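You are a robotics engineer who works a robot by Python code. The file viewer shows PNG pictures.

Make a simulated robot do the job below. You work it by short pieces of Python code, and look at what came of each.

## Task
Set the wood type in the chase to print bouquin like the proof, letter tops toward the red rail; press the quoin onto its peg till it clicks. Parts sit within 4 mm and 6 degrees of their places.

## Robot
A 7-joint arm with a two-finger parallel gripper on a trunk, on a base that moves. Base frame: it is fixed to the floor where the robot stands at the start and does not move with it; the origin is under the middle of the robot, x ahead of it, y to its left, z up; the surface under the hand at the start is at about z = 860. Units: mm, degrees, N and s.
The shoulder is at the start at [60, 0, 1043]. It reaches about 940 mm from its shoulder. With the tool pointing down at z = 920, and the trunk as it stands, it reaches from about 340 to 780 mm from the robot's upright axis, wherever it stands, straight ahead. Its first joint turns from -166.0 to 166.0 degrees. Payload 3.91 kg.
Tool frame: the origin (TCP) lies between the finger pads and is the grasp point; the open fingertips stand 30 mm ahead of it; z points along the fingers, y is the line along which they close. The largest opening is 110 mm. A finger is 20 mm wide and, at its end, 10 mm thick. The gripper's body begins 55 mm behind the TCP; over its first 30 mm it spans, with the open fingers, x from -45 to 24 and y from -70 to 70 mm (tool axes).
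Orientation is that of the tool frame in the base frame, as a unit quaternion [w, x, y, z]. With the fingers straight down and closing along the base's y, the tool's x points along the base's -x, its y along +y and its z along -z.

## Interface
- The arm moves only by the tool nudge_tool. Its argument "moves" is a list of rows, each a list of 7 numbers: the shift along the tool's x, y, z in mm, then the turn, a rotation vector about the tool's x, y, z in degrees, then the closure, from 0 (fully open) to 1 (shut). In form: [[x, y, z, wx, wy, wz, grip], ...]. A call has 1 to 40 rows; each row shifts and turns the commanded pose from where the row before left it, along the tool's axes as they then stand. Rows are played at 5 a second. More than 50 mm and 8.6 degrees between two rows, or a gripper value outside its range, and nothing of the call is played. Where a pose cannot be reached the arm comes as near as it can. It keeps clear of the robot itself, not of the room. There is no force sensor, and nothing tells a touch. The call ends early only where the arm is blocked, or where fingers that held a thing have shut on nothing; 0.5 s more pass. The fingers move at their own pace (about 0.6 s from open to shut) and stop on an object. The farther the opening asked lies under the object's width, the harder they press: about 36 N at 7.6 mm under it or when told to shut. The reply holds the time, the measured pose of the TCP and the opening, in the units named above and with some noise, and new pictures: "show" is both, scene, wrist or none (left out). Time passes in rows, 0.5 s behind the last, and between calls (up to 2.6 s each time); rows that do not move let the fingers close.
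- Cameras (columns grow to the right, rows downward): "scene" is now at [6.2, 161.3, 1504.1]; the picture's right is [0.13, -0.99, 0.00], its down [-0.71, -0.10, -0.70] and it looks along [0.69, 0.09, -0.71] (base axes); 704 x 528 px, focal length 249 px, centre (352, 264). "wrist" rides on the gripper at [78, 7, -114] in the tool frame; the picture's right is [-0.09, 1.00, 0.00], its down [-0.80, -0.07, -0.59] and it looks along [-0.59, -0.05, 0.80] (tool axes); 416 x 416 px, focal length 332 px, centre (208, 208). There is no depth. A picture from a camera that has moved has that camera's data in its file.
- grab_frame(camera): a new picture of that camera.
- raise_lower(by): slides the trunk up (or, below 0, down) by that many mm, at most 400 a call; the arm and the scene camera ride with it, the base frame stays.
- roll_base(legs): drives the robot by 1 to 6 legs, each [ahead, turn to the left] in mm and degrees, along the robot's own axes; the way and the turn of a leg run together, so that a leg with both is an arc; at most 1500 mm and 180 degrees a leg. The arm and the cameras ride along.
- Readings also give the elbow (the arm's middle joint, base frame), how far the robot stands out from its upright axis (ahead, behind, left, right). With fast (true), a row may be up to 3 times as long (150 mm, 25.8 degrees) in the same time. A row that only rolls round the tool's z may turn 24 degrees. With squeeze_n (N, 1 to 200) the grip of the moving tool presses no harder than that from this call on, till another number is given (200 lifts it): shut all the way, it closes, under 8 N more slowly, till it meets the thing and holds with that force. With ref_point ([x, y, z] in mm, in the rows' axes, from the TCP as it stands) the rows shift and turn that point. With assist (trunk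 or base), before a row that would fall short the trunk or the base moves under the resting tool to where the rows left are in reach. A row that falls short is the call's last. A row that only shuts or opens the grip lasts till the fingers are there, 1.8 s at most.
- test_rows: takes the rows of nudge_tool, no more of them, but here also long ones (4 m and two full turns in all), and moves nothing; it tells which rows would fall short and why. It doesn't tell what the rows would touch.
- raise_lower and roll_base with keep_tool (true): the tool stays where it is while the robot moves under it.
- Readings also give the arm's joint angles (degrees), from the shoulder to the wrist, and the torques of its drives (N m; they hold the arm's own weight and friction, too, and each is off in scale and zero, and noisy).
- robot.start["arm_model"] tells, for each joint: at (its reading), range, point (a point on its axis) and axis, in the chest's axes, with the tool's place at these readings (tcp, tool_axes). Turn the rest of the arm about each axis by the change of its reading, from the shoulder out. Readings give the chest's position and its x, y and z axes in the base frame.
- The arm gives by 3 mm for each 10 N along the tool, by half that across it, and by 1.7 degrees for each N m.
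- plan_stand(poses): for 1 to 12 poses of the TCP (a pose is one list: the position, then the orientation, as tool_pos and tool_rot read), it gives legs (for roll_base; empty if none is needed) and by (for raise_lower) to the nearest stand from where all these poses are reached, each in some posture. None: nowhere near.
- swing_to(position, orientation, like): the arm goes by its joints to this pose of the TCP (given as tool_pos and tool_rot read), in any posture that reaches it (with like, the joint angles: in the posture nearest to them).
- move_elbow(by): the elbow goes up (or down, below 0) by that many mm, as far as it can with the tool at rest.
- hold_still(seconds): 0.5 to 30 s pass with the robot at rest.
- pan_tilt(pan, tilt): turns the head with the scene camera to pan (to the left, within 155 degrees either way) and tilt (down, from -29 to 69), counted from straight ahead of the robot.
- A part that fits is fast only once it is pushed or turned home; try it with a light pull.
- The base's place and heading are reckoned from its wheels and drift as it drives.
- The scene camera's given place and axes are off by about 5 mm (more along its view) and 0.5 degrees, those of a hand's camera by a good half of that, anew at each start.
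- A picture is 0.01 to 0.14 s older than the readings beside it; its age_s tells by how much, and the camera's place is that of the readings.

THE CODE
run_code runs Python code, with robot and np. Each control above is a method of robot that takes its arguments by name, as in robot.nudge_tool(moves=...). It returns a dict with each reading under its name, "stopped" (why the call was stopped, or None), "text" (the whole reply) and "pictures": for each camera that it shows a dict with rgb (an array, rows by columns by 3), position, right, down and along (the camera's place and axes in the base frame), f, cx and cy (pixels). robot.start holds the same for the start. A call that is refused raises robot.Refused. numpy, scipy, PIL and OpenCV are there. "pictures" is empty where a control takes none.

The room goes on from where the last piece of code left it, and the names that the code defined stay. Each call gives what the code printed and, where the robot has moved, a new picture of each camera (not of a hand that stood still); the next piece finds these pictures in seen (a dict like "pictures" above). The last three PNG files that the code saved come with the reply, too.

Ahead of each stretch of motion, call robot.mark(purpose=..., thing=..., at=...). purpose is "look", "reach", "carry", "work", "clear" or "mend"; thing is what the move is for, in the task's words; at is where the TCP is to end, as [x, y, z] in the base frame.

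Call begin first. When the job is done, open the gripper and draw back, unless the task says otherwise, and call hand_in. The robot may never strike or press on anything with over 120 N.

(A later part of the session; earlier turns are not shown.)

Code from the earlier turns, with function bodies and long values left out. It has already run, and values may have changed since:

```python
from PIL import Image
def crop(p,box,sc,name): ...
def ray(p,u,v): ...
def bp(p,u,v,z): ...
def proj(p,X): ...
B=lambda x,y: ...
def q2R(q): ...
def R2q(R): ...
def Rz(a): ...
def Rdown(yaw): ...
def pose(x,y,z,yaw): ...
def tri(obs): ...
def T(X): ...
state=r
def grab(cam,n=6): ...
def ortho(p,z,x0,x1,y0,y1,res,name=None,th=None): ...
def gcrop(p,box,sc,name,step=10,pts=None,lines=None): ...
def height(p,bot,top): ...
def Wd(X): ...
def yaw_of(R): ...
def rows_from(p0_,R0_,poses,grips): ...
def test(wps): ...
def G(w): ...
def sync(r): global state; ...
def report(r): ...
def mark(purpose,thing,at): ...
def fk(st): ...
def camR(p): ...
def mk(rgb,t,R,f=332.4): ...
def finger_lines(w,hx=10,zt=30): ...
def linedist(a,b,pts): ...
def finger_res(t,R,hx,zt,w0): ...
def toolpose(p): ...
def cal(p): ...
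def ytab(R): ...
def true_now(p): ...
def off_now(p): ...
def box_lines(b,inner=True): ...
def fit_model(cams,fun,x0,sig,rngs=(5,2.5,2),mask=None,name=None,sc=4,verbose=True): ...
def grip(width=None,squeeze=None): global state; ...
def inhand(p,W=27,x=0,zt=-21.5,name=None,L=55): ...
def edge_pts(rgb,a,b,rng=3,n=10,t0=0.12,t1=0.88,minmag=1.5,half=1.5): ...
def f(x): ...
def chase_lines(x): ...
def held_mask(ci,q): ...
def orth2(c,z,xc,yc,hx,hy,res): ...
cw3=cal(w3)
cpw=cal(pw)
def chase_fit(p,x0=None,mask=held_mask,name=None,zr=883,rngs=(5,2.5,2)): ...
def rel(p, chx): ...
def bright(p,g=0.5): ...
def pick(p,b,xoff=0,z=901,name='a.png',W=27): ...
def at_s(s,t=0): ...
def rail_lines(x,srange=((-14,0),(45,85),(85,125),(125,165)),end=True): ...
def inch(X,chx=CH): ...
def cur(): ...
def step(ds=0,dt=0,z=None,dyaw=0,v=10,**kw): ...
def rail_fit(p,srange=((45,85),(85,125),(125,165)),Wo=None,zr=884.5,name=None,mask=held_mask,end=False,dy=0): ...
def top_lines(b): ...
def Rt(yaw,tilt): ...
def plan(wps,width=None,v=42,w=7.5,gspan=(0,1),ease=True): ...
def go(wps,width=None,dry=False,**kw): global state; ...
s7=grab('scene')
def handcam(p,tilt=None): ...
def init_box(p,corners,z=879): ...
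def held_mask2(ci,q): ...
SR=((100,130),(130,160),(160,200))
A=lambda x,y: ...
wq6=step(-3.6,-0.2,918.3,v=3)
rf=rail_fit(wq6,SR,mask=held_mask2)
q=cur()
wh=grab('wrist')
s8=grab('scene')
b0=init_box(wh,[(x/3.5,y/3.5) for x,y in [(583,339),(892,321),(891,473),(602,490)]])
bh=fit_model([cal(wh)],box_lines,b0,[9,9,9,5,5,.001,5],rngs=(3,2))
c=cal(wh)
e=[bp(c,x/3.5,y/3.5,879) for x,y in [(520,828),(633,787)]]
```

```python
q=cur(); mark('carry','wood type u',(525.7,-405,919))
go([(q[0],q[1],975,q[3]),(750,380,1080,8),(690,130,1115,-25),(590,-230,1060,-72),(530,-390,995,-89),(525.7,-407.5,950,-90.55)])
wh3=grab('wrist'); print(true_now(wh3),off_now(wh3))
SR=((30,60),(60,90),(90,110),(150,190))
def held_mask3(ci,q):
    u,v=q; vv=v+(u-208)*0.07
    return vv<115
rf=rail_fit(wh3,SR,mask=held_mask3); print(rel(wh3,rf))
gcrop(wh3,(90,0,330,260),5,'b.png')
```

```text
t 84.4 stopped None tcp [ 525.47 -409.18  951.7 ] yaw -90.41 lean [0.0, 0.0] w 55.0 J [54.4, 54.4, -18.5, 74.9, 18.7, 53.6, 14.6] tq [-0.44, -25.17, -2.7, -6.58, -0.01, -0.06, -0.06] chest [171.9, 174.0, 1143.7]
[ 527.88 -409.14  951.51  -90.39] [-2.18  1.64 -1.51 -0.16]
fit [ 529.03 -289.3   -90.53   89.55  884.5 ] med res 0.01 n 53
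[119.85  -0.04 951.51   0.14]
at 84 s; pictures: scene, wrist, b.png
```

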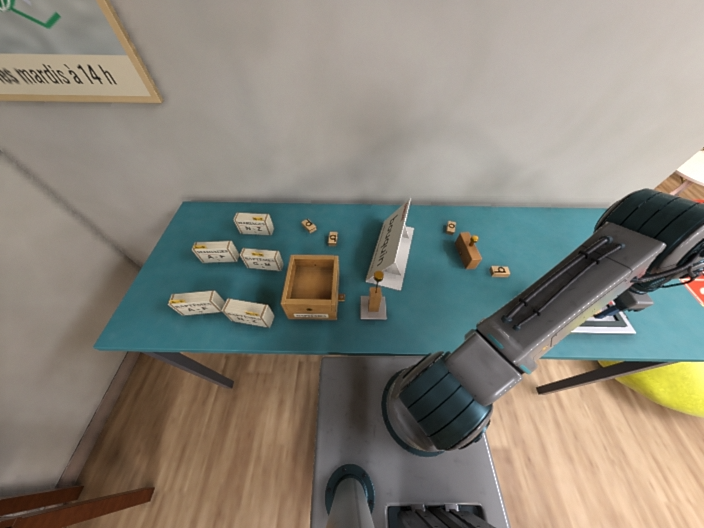

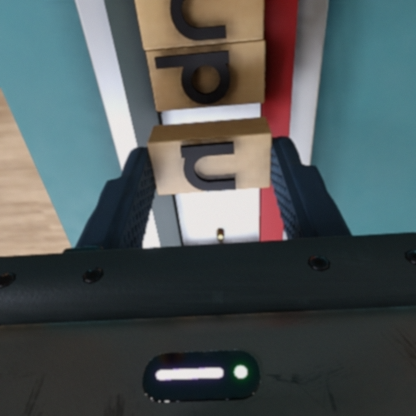

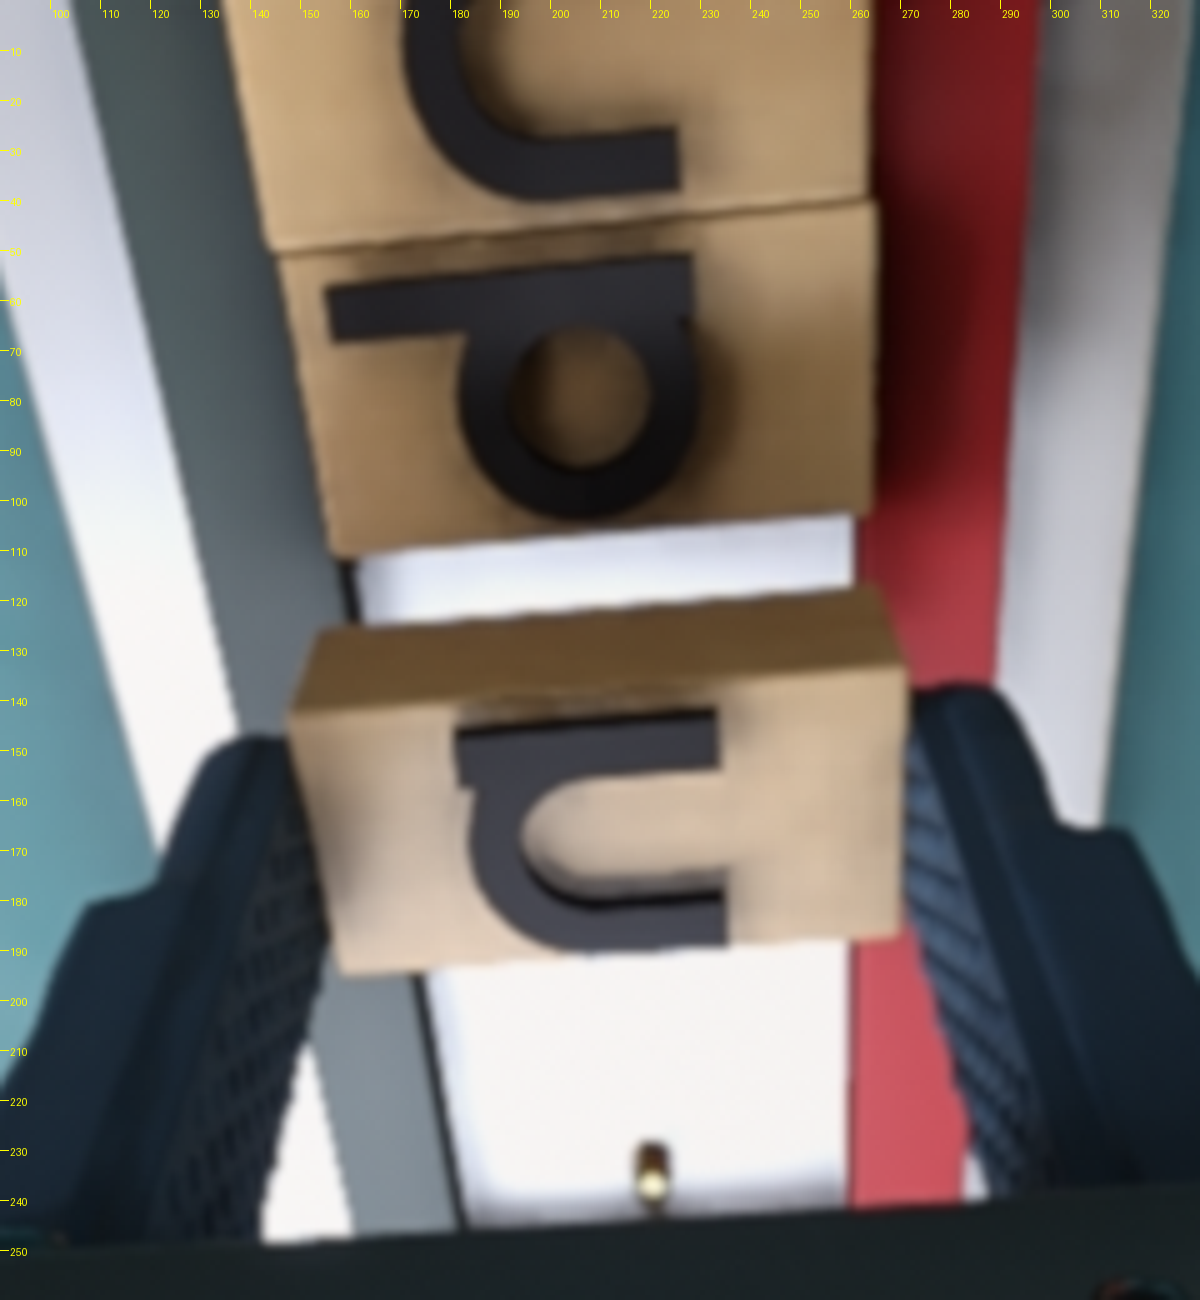

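```python
A=lambda x,y:(90+x/5,y/5);hc=handcam(wh3)
e=[bp(hc,*A(*uv),896.3-951.3) for uv in [(334,560),(872,514),(277,254),(876,200)]];print(e)
pg=[bp(hc,*A(652,1141),876.3-951.3),bp(hc,*A(653,1186),884-951.3),bp(hc,*A(635,1165),880-951.3),bp(hc,*A(670,1165),880-951.3)];print('peg',pg)
edge=(e[0][0]+e[1][0])/2; gap=-15.0-edge; print('gap',gap,'q edge to peg',pg[0][0]+2.7-edge,pg[1][0]-edge)
def quoin_lines(b):
    cx,cy,yaw,W,L,zt=b;R=Rz(yaw)
    P=lambda i,j:np.array([cx,cy,zt])+R@np.array([i*W/2,j*L/2,0])
    return [(P(-1,-1),P(1,-1),.15,.85),(P(-1,1),P(1,1),.15,.85),(P(-1,-1),P(-1,1),.1,.9),(P(1,-1),P(1,1),.04,.15),(P(1,-1),P(1,1),.85,.96)]
fit_model([cpw],quoin_lines,[462,-112.5,-2,26,54,870],[9,9,9,5,5,.001],rngs=(2,1.5))
assert 1<gap<5
wh4=step(0,0,920.5,v=12)
rf=rail_fit(wh4,SR,mask=held_mask3); print(rel(wh4,rf))
gcrop(wh4,(110,60,310,220),7,'b.png')
```

```text
[array([-16.63, -27.07, -55.  ]), array([-16.75,  28.48, -55.  ]), array([-46.05, -27.14, -55.  ]), array([-45.83,  28.46, -55.  ])]
peg [array([ 81.46,   0.05, -75.  ]), array([ 83.46,  -0.11, -67.3 ]), array([ 82.72,  -2.61, -71.3 ]), array([ 83.13,   2.5 , -71.3 ])]
gap 1.687167753026472 q edge to peg 100.84610041717913 100.15054490649314
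fit [ 463.49 -113.25   -2.98   25.79   54.39  870.  ] med res 0.06 n 20
t 85.6 stopped None tcp [ 526.39 -410.61  923.7 ] yaw -90.33 lean [0.01, 0.16] w 55.0 J [54.8, 57.1, -17.8, 74.8, 19.3, 51.1, 14.1] tq [-0.39, -25.06, -2.81, -6.44, -0.05, -0.12, 0.0] chest [172.0, 174.0, 1143.7]
[ 526.27 -410.34  922.74  -90.41] [-0.57  2.84 -2.24 -0.14]
fit [ 527.91 -289.3   -90.58   89.81  884.5 ] med res 0.09 n 55
[121.05  -0.42 922.74   0.17]
at 86 s; pictures: scene, wrist, b.png
```

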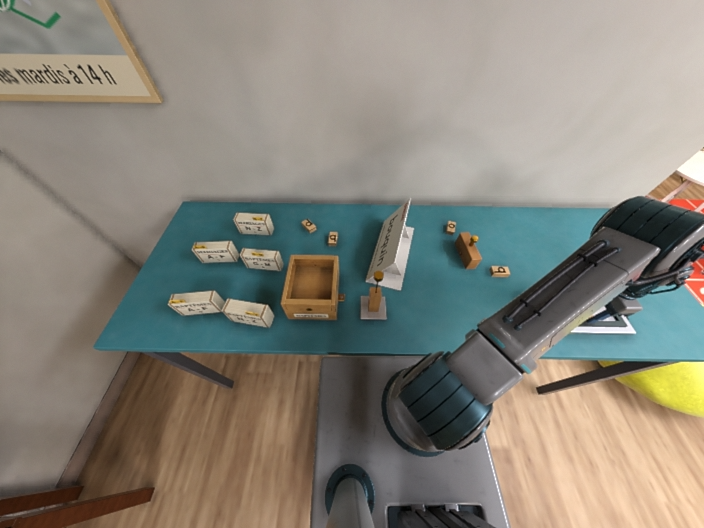

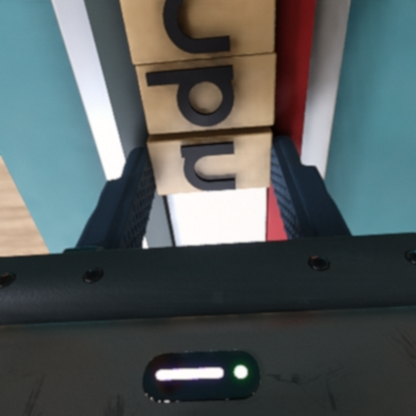

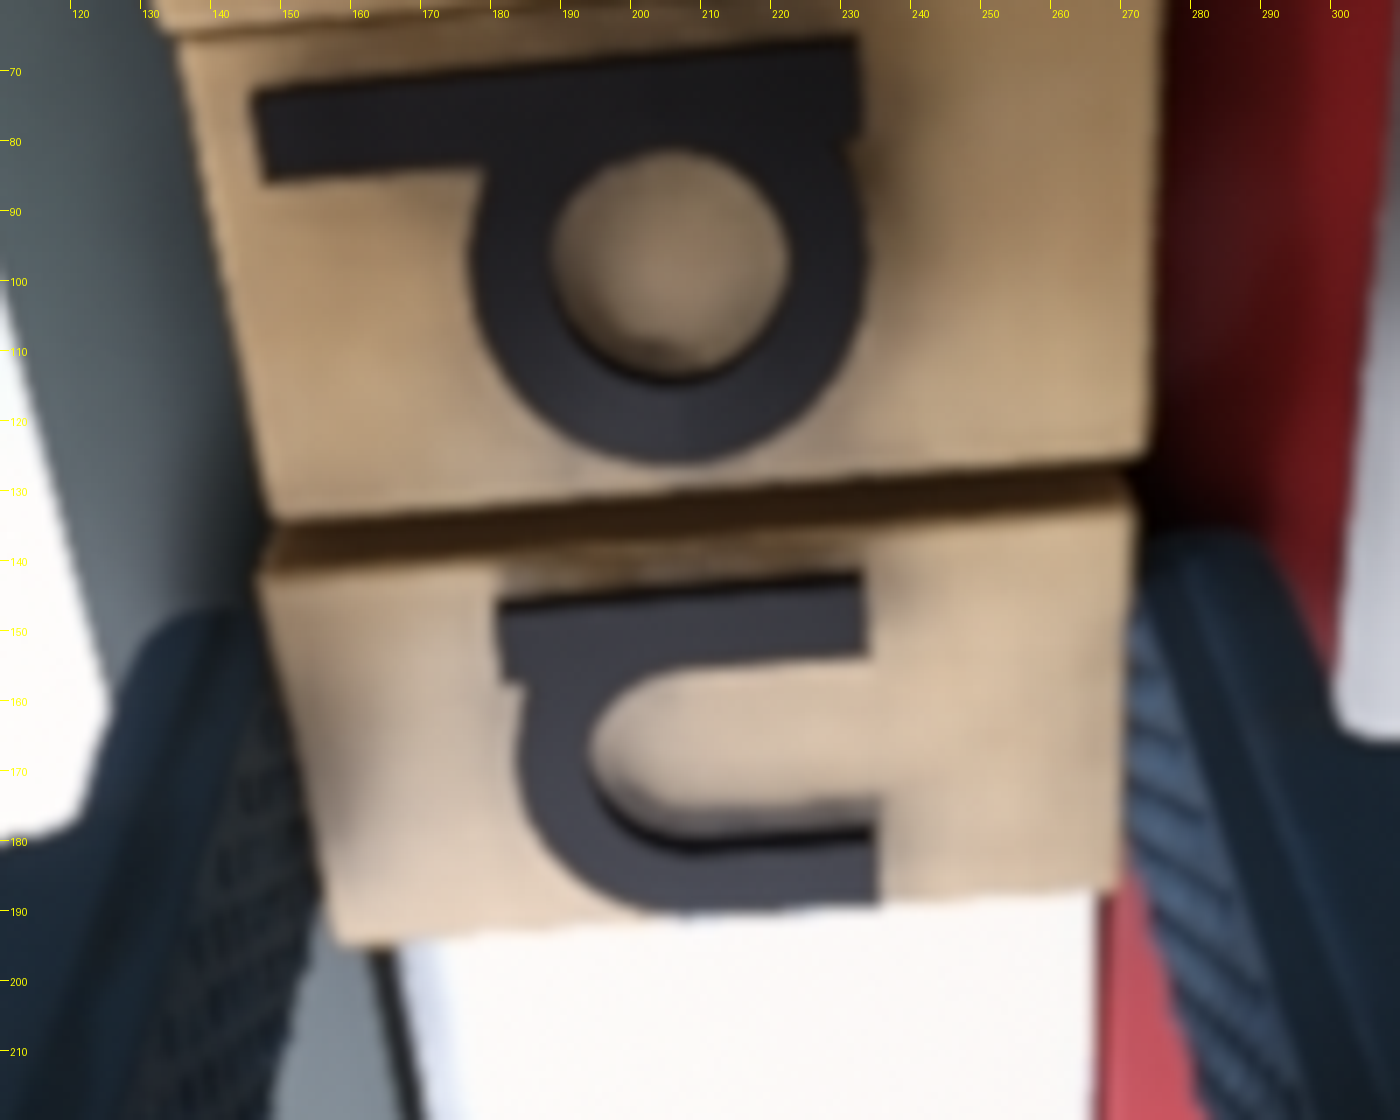

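```python
wh5=step(-4.0,0.4,917.3,v=3)
rf=rail_fit(wh5,SR,mask=held_mask3); print(rel(wh5,rf),cur())
gcrop(wh5,(110,60,310,220),7,'b.png')
```

```text
t 86.9 stopped None tcp [ 525.76 -406.9   919.1 ] yaw -90.33 lean [0.0, 0.0] w 55.0 J [54.4, 56.8, -17.7, 76.1, 19.4, 50.1, 14.2] tq [-0.25, -24.88, -2.31, -6.08, 0.07, 0.12, -0.07] chest [172.0, 174.0, 1143.7]
[ 527.1  -404.75  918.84  -90.3 ] [-0.96  1.24 -1.54 -0.25]
fit [ 527.83 -289.3   -90.41   89.37  884.5 ] med res 0.08 n 57
[115.45   0.09 918.84   0.11] [ 526.14 -403.5   917.3   -90.55]
at 87 s; pictures: scene, wrist, b.png
```

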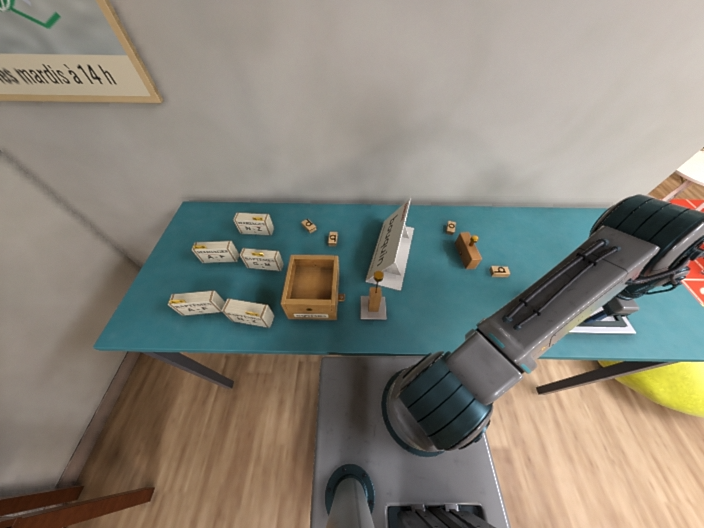

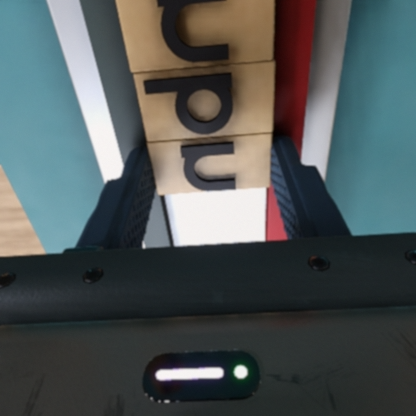

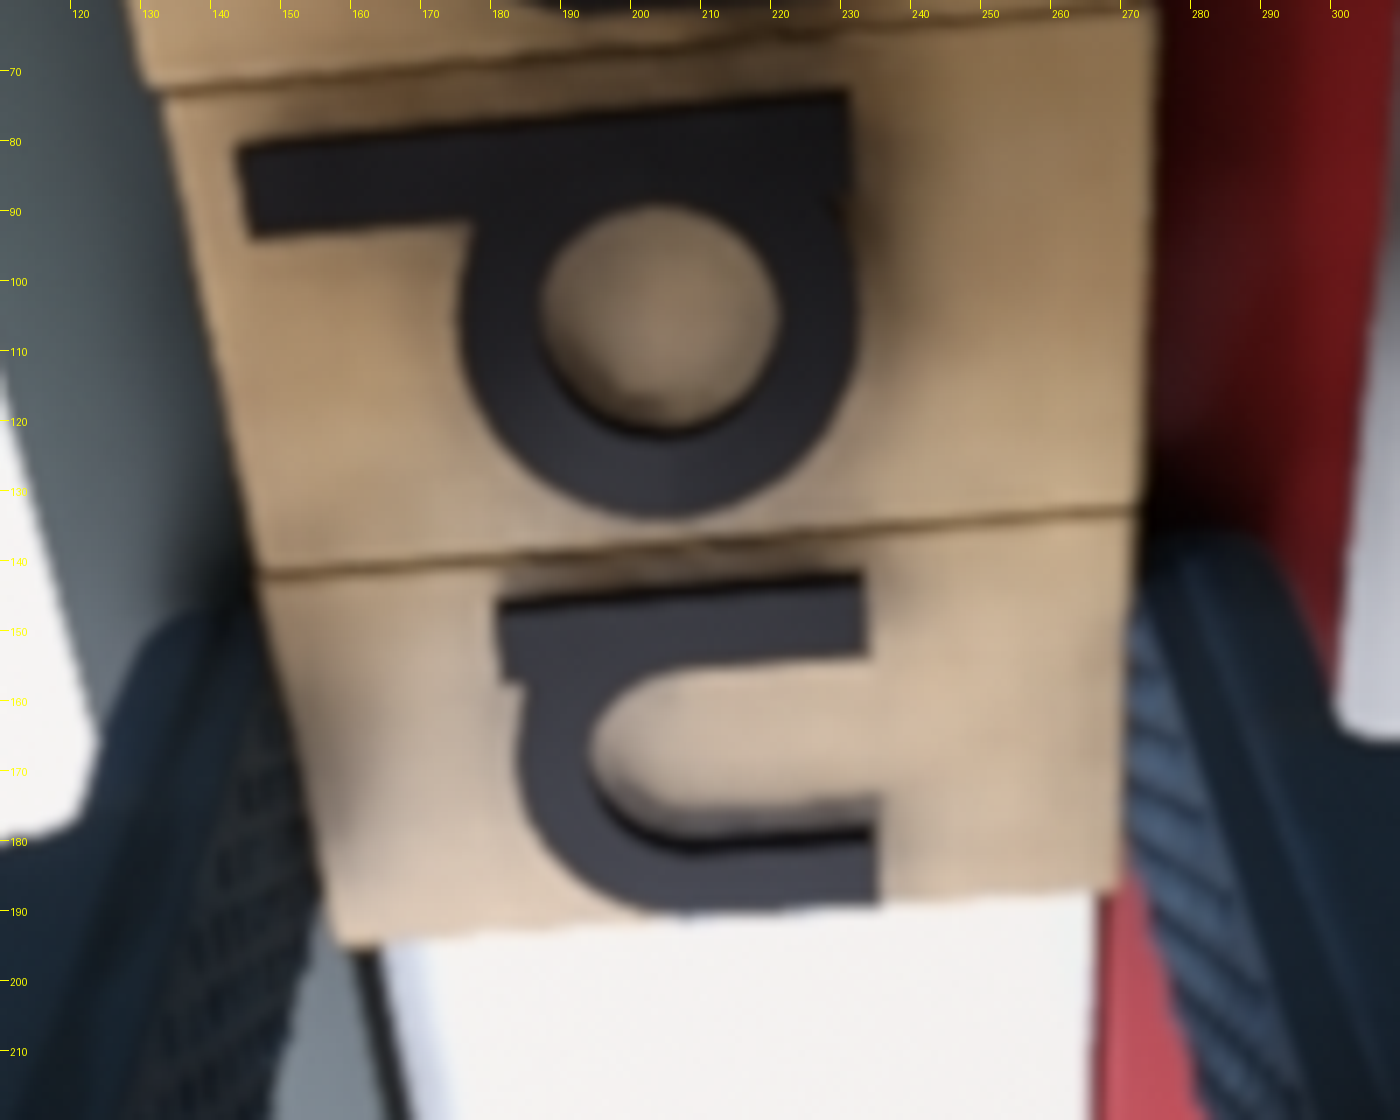

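```python
q=cur(); mark('clear','wood type u',(q[0],q[1],960))
grip(width=66)
mark('reach','wood type o',(892,-92,901))
go([(q[0],q[1],958,q[3]),(680,-300,1025,-25),(865,-125,1020,52),(890.5,-91,965,69.1)],width=76,gspan=(0.15,0.8))
wo=grab('wrist'); print(true_now(wo),off_now(wo))
crop(wo,(0,0,416,260),3.5,'a.png')
bo=fit_model([cal(wo)],box_lines,[892.4,-91.9,69.1,27.4,55,879,19],[9,9,9,5,5,.001,5],rngs=(7,4,2),name='b.png',sc=6)
s9=grab('scene'); gcrop(s9,(510,280,650,345),8,'c.png')
```

```text
t 87.4 stopped None tcp [ 526.8  -406.63  919.2 ] yaw -90.41 lean [0.0, 0.0] w 65.9 J [54.5, 56.9, -17.7, 76.0, 19.4, 50.0, 14.2] tq [-0.3, -24.52, -2.68, -6.7, 0.01, -0.03, 0.0] chest [172.0, 174.0, 1143.7]
t 92.9 stopped None tcp [889.25 -93.35 964.5 ] yaw 69.05 lean [0.02, -0.26] w 74.5 J [28.5, 61.9, 14.9, 55.5, -14.9, 63.9, -82.9] tq [0.06, -27.0, 1.64, -7.17, 0.08, -0.15, 0.0] chest [171.8, 174.0, 1143.7]
[888.74 -91.81 965.71  69.14] [ 1.76  0.81 -0.71 -0.04]
fit [891.36 -90.57  71.79  27.65  55.11 879.    17.82] med res 0.03 n 47
at 93 s; pictures: scene, wrist, a.png, b.png, c.png
```

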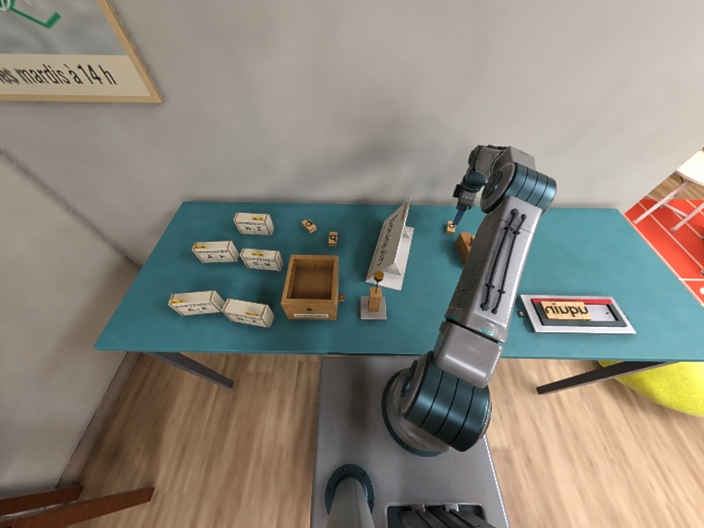

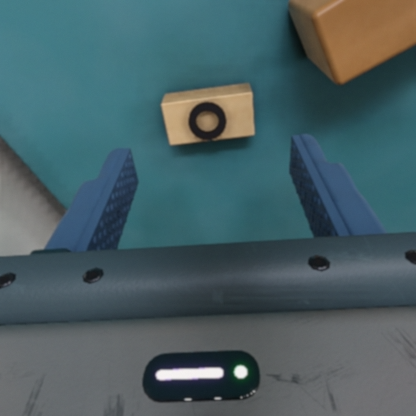

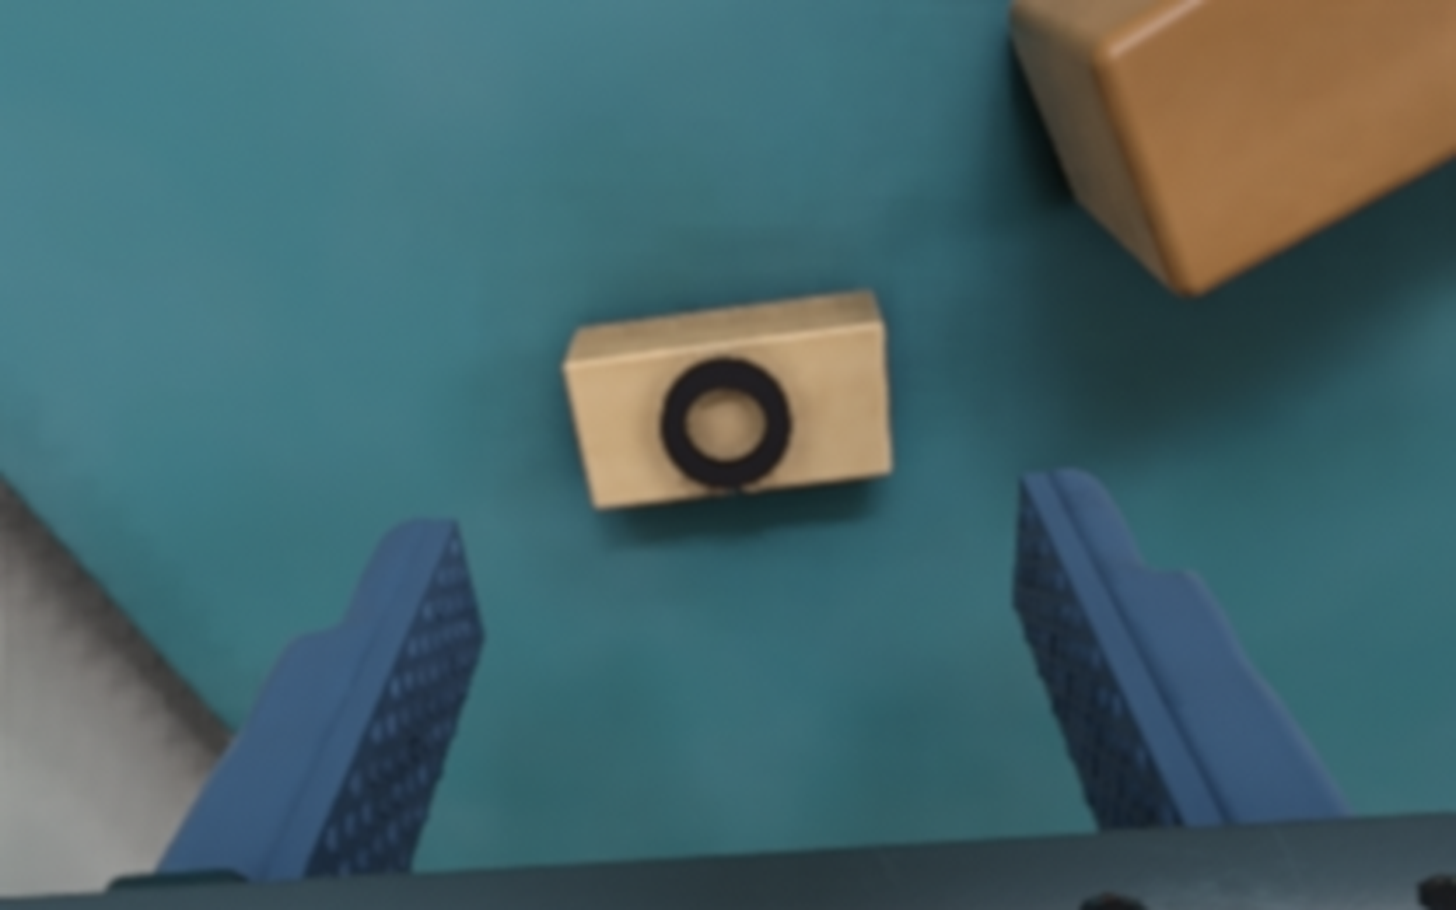

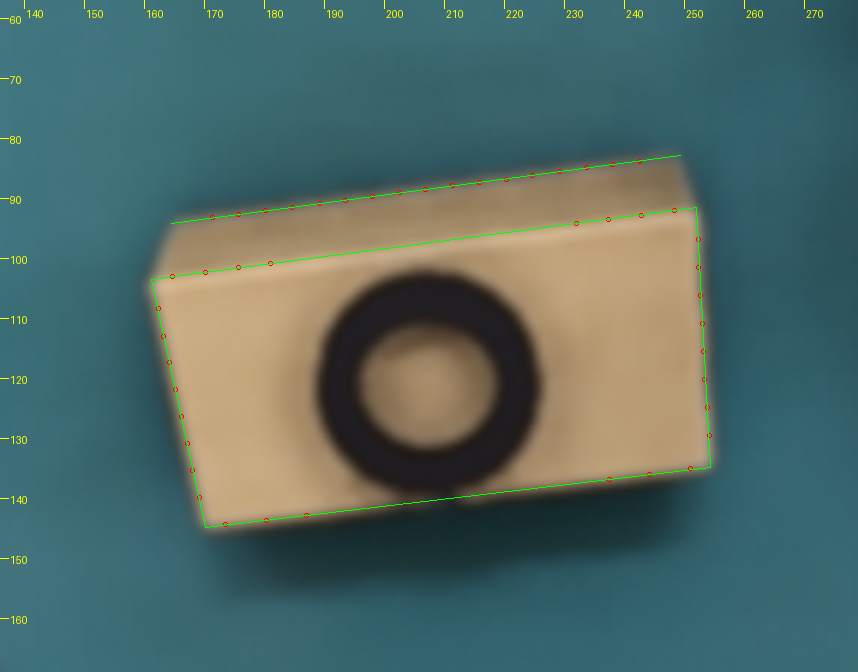

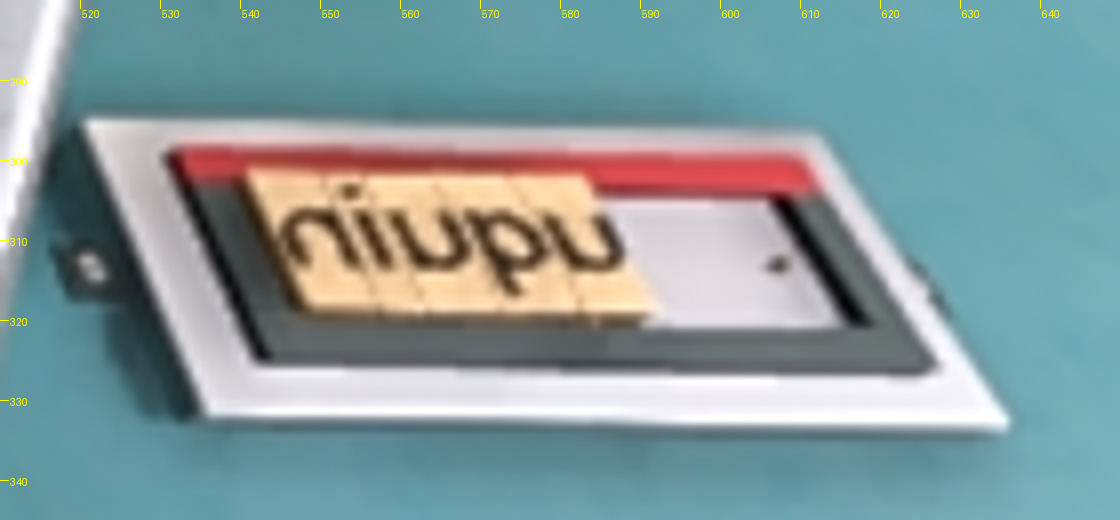

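```python
wo2,ho=pick(wo,bo,xoff=0,z=901.3,W=bo[3])
assert 53<state['width']<57.5
q=cur(); yt=-417.2-2.5-(ho[3]/2-ho[0]); mark('carry','wood type o',(525.7,yt+2.5,919))
go([(q[0],q[1],965,q[3]-1),(830,-190,1015,42),(660,-340,1010,-35),(545,yt+12,985,-83),(525.7,yt,950,-90.65)])
wo3=grab('wrist'); print(true_now(wo3),off_now(wo3))
SR=((60,90),(90,115),(115,140))
rf=rail_fit(wo3,SR,mask=held_mask3); print(rel(wo3,rf))
gcrop(wo3,(90,0,330,260),5,'b.png')
```

```text
t 94.0 stopped None tcp [893.14 -90.52 900.7 ] yaw 71.83 lean [0.03, -0.25] w 70.5 J [28.0, 68.1, 14.6, 54.0, -16.0, 59.5, -85.1] tq [0.24, -27.66, 1.3, -7.0, -0.06, -0.12, -0.01] chest [172.1, 174.2, 1143.7]
t 94.9 stopped None tcp [893.21 -90.73 901.2 ] yaw 71.83 lean [0.03, -0.25] w 55.4 J [28.0, 68.1, 14.6, 53.9, -16.0, 59.6, -85.1] tq [0.08, -26.29, 1.32, -7.31, -0.01, 0.02, -0.04] chest [171.9, 174.2, 1143.8]
[893.26 -91.07 900.34  71.8 ] [-0.5   1.14  0.25 -0.01]
fit [ -0.3    0.14  -0.1   27.59  54.5  -22.65  17.89] med res 0.09 n 59
t 100.5 stopped None tcp [ 526.16 -438.41  951.4 ] yaw -90.81 lean [-0.09, -0.08] w 55.0 J [56.5, 57.9, -18.1, 67.6, 18.3, 57.1, 15.2] tq [0.39, -25.2, -2.74, -7.2, 0.02, -0.01, -0.07] chest [172.0, 174.0, 1143.8]
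[ 527.01 -434.68  950.18  -90.72] [-1.31  0.89 -0.18  0.07]
fit [ 527.93 -289.3   -90.47   89.2   884.5 ] med res 0.01 n 55
[145.39   0.27 950.18  -0.25]
at 101 s; pictures: scene, wrist, a.png, b.png
```

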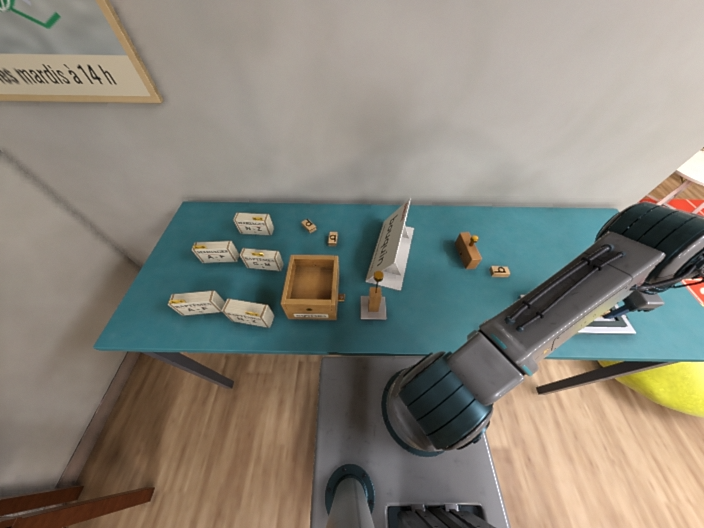

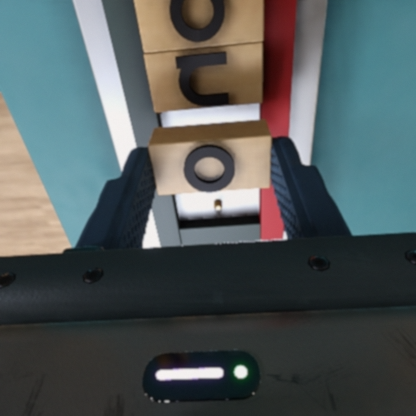

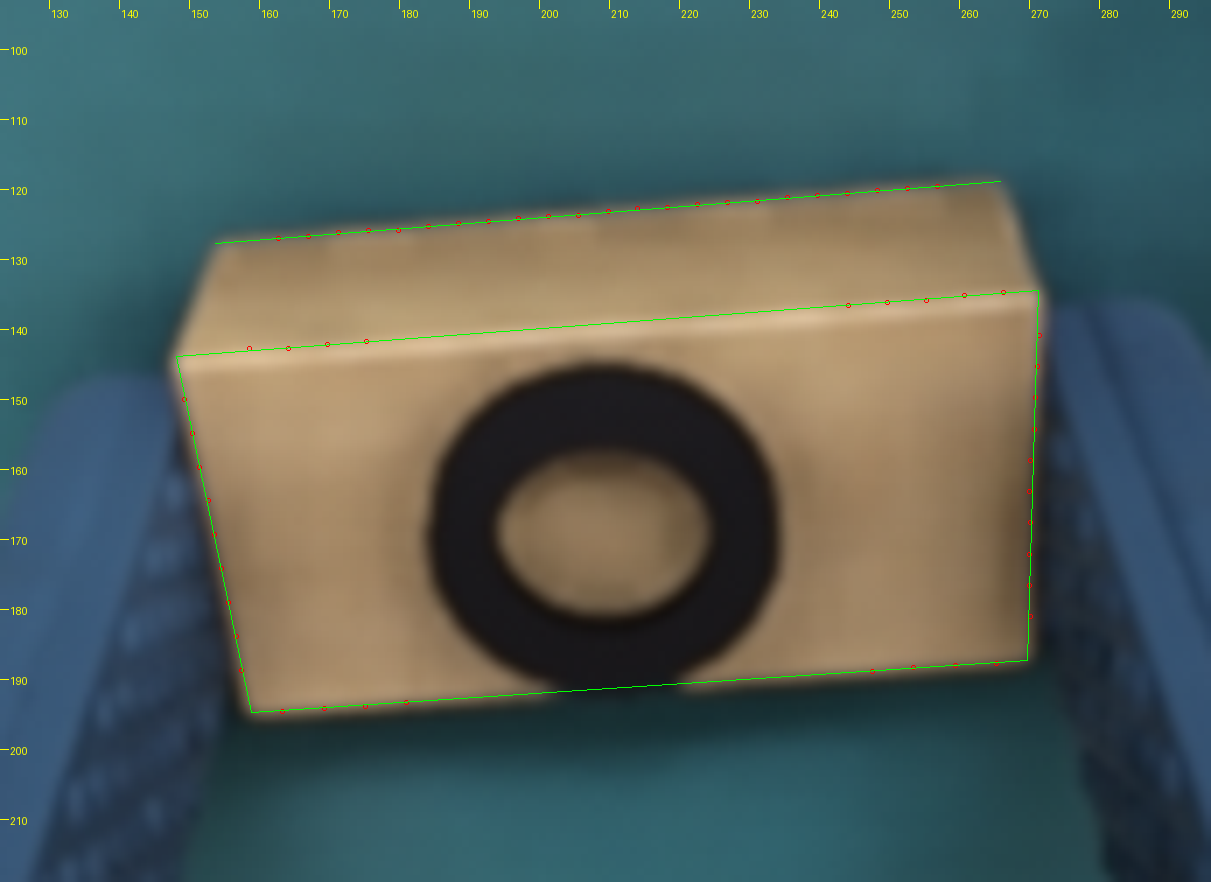

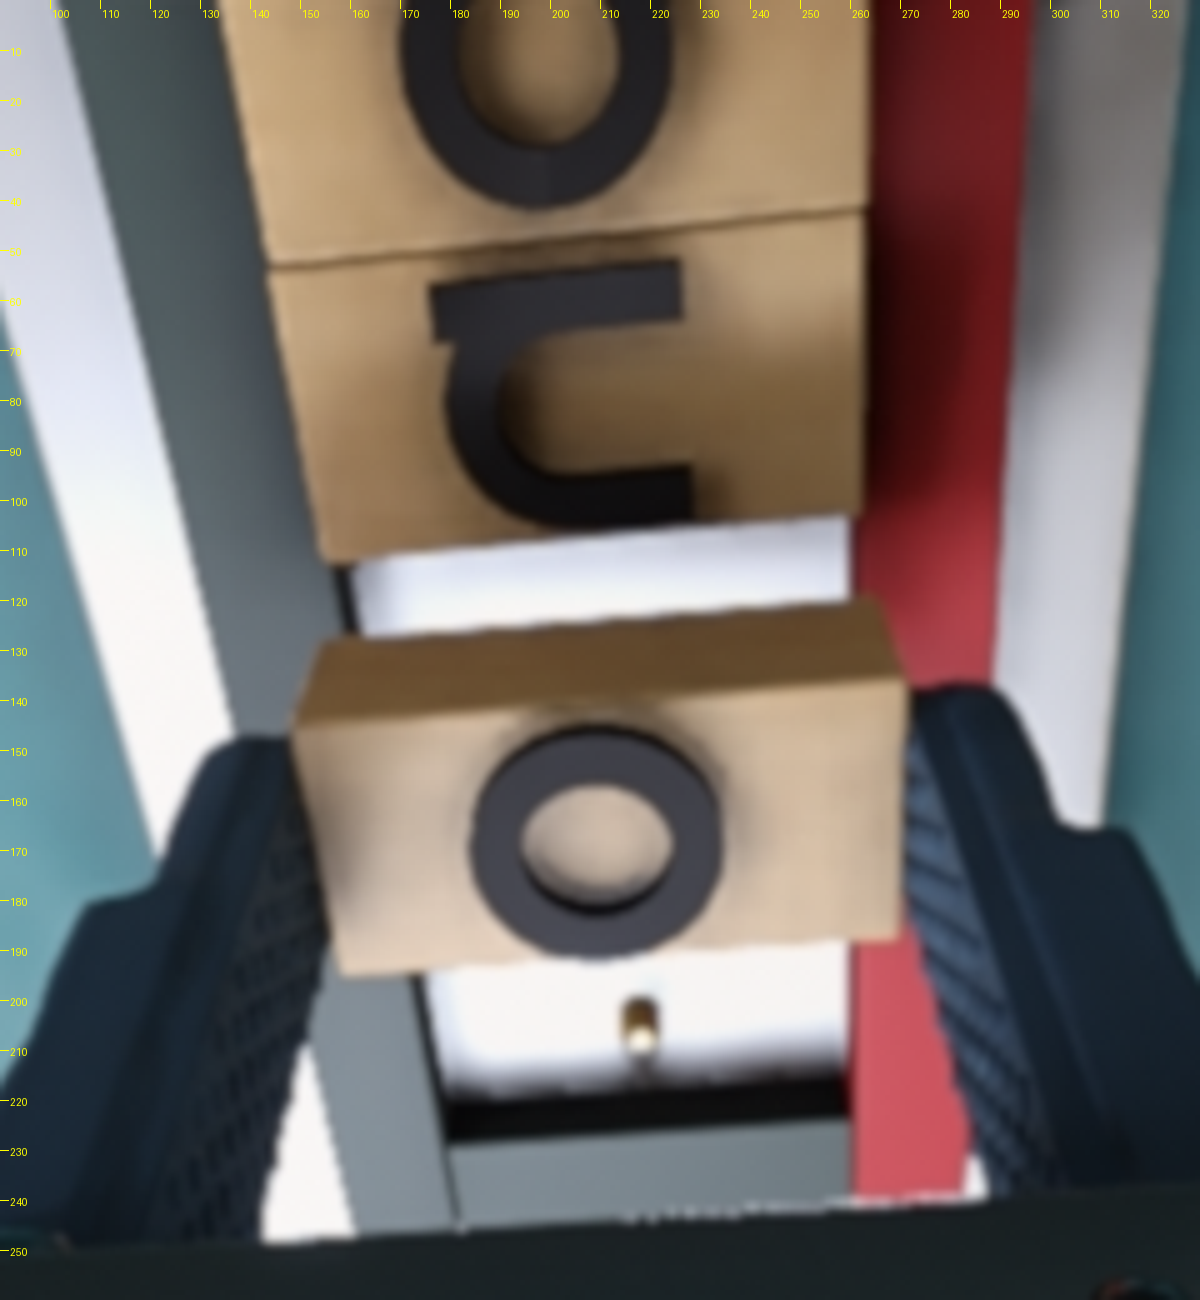

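```python
A=lambda x,y:(90+x/5,y/5);hc=handcam(wo3);zt=950.4
e=[bp(hc,*A(*uv),896.3-zt) for uv in [(325,566),(862,515),(268,270),(868,206)]];print(e)
pg=[bp(hc,*A(639,996),876.3-zt),bp(hc,*A(641,1041),883-zt),bp(hc,*A(621,1020),880-zt),bp(hc,*A(659,1020),880-zt)];print('peg',pg)
print('end rail top',bp(hc,*A(449,1145),884.5-zt),bp(hc,*A(851,1115),884.5-zt))
edge=(e[0][0]+e[1][0])/2; gap=-14.1-edge; print('gap',gap,'edge to peg',pg[0][0]+2.6-edge,pg[1][0]-edge)
assert 1<gap<5
wo4=step(0,-0.1,919,dyaw=0.2,v=12)
rf=rail_fit(wo4,SR,mask=held_mask3); print(rel(wo4,rf))
gcrop(wo4,(110,100,310,260),7,'b.png')
```

```text
[array([-16.4 , -27.94, -54.1 ]), array([-17.05,  27.36, -54.1 ]), array([-44.93, -28.07, -54.1 ]), array([-45.56,  27.63, -54.1 ])]
peg [array([ 54.58,  -0.01, -74.1 ]), array([ 57.32,  -0.03, -67.4 ]), array([ 55.77,  -2.61, -70.4 ]), array([ 56.19,   2.56, -70.4 ])]
end rail top [ 72.22 -28.2  -65.9 ] [ 71.33  28.14 -65.9 ]
gap 2.625300598559223 edge to peg 73.90690349632256 74.04730404726692
t 102.0 stopped None tcp [ 525.47 -436.71  919.4 ] yaw -90.24 lean [0.0, 0.0] w 55.0 J [56.9, 60.6, -17.4, 67.5, 18.7, 54.5, 14.4] tq [0.14, -25.56, -2.54, -7.23, 0.0, 0.01, -0.01] chest [172.0, 174.0, 1143.7]
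[ 527.38 -435.05  920.16  -90.25] [-1.78  1.26 -1.16 -0.2 ]
fit [ 529.15 -289.3   -90.51   89.74  884.5 ] med res 0.01 n 55
[145.76  -0.47 920.16   0.26]
at 102 s; pictures: scene, wrist, b.png
```

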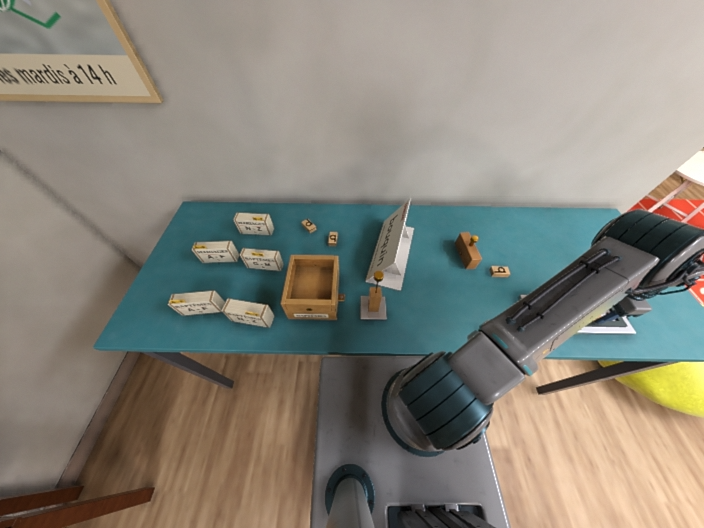

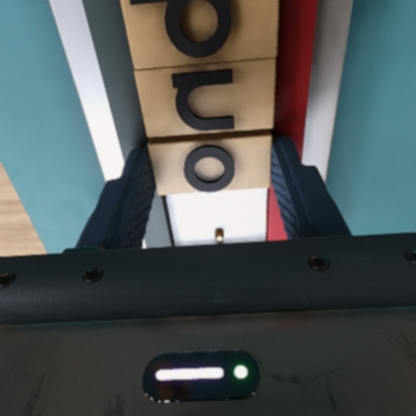

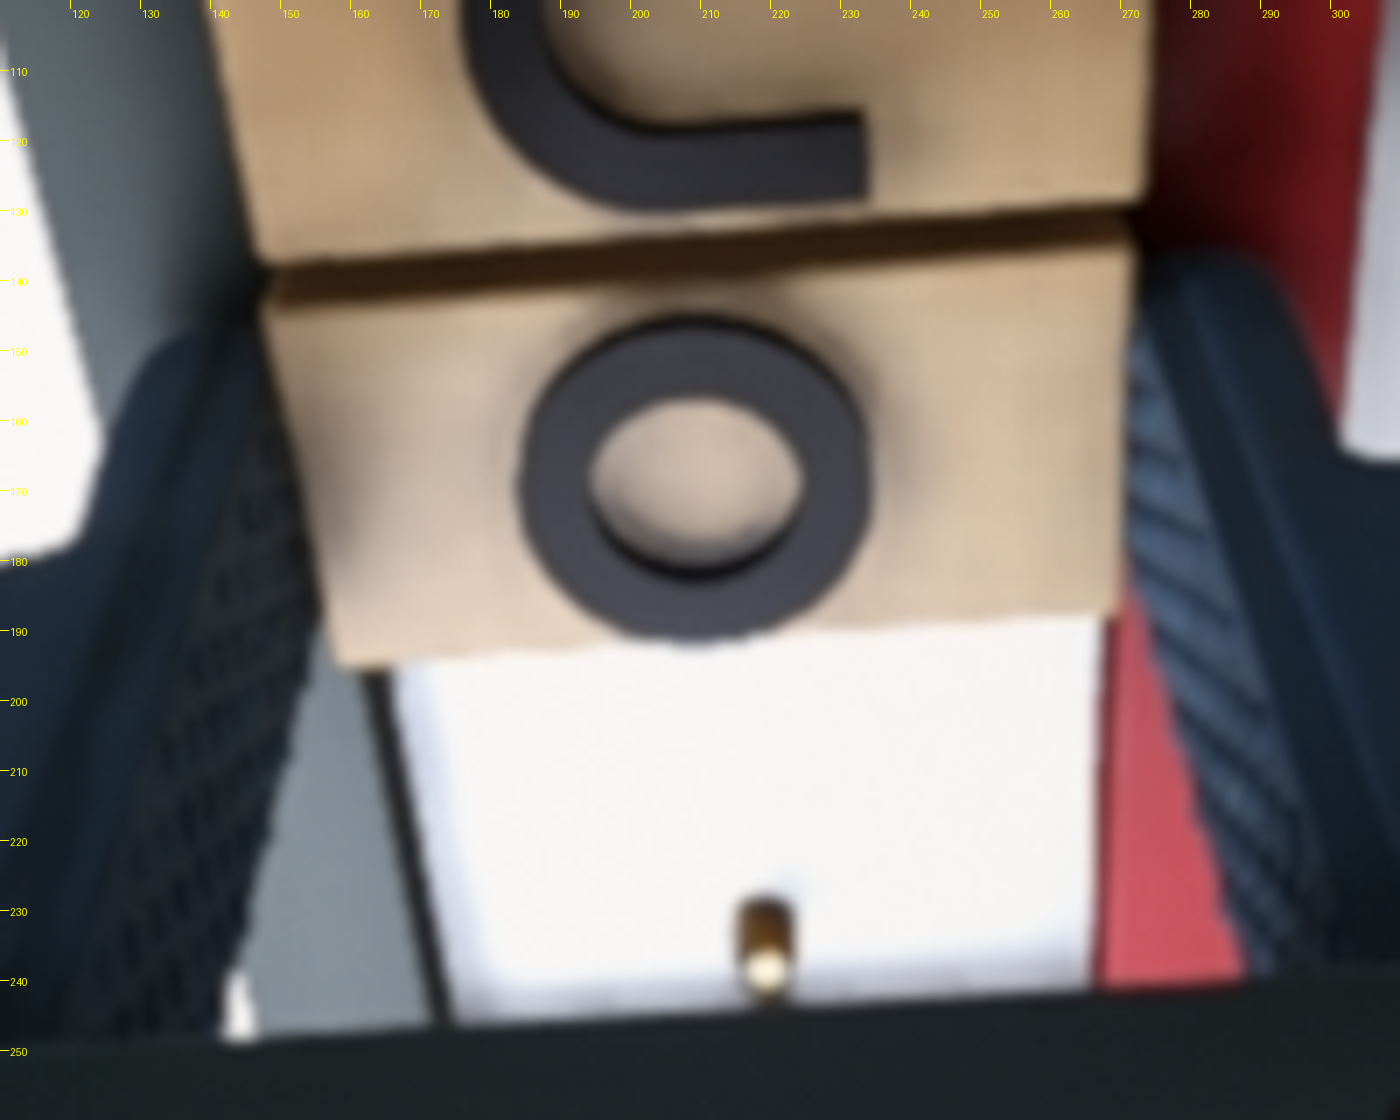

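```python
wo5=step(-1.3,0.4,917.2,v=3)
rf=rail_fit(wo5,SR,mask=held_mask3); print(rel(wo5,rf),cur())
gcrop(wo5,(110,100,310,260),6,'b.png')
q=cur(); O_Y=q[1]; mark('clear','wood type o',(q[0],q[1],960))
grip(width=66)
d=np.array([np.cos(np.radians(41)),np.sin(np.radians(41))]); cb=np.array([872.3,458.2])+27.7*d; print(cb)
mark('reach','wood type b',(*cb,901))
go([(q[0],q[1],958,q[3]),(620,-200,1060,-80),(735,130,1105,-66),(860,410,1065,-52),(*cb,975,-49)],width=76,gspan=(0.15,0.8))
wb=grab('wrist'); print(true_now(wb),off_now(wb))
crop(wb,(0,0,416,260),3.5,'a.png')
s10=grab('scene'); gcrop(s10,(510,280,650,345),8,'c.png')
```

```text
t 102.7 stopped None tcp [ 525.25 -435.27  919.5 ] yaw -90.24 lean [0.08, -0.09] w 55.0 J [56.7, 60.6, -17.4, 67.7, 18.7, 54.2, 14.5] tq [-0.84, -23.92, -2.02, -5.61, 0.1, 0.2, -0.06] chest [171.9, 174.0, 1143.8]
[ 527.81 -433.7   918.9   -90.22] [-1.8   1.2  -1.7  -0.23]
fit [ 528.88 -289.3   -90.5    89.31  884.5 ] med res 0.09 n 55
[144.4    0.17 918.9    0.28] [ 526.01 -432.5   917.2   -90.45]
t 103.3 stopped None tcp [ 526.01 -434.06  918.8 ] yaw -90.24 lean [0.08, -0.09] w 66.1 J [56.7, 60.4, -17.4, 68.1, 18.7, 54.0, 14.4] tq [-0.19, -24.88, -2.44, -6.94, 0.01, -0.05, 0.03] chest [171.9, 174.0, 1143.7]
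[893.21 476.37]
t 109.7 stopped None tcp [892.93 474.49 974.5 ] yaw -48.77 lean [-0.32, -0.35] w 74.9 J [-26.3, 70.0, -1.6, 35.9, 1.4, 74.4, 75.1] tq [0.04, -28.39, -0.21, -7.71, 0.06, -0.13, -0.06] chest [171.9, 174.4, 1143.5]
[892.33 474.81 973.37 -48.81] [ 0.87  1.56  1.63 -0.19]
at 110 s; pictures: scene, wrist, b.png, a.png, c.png
```

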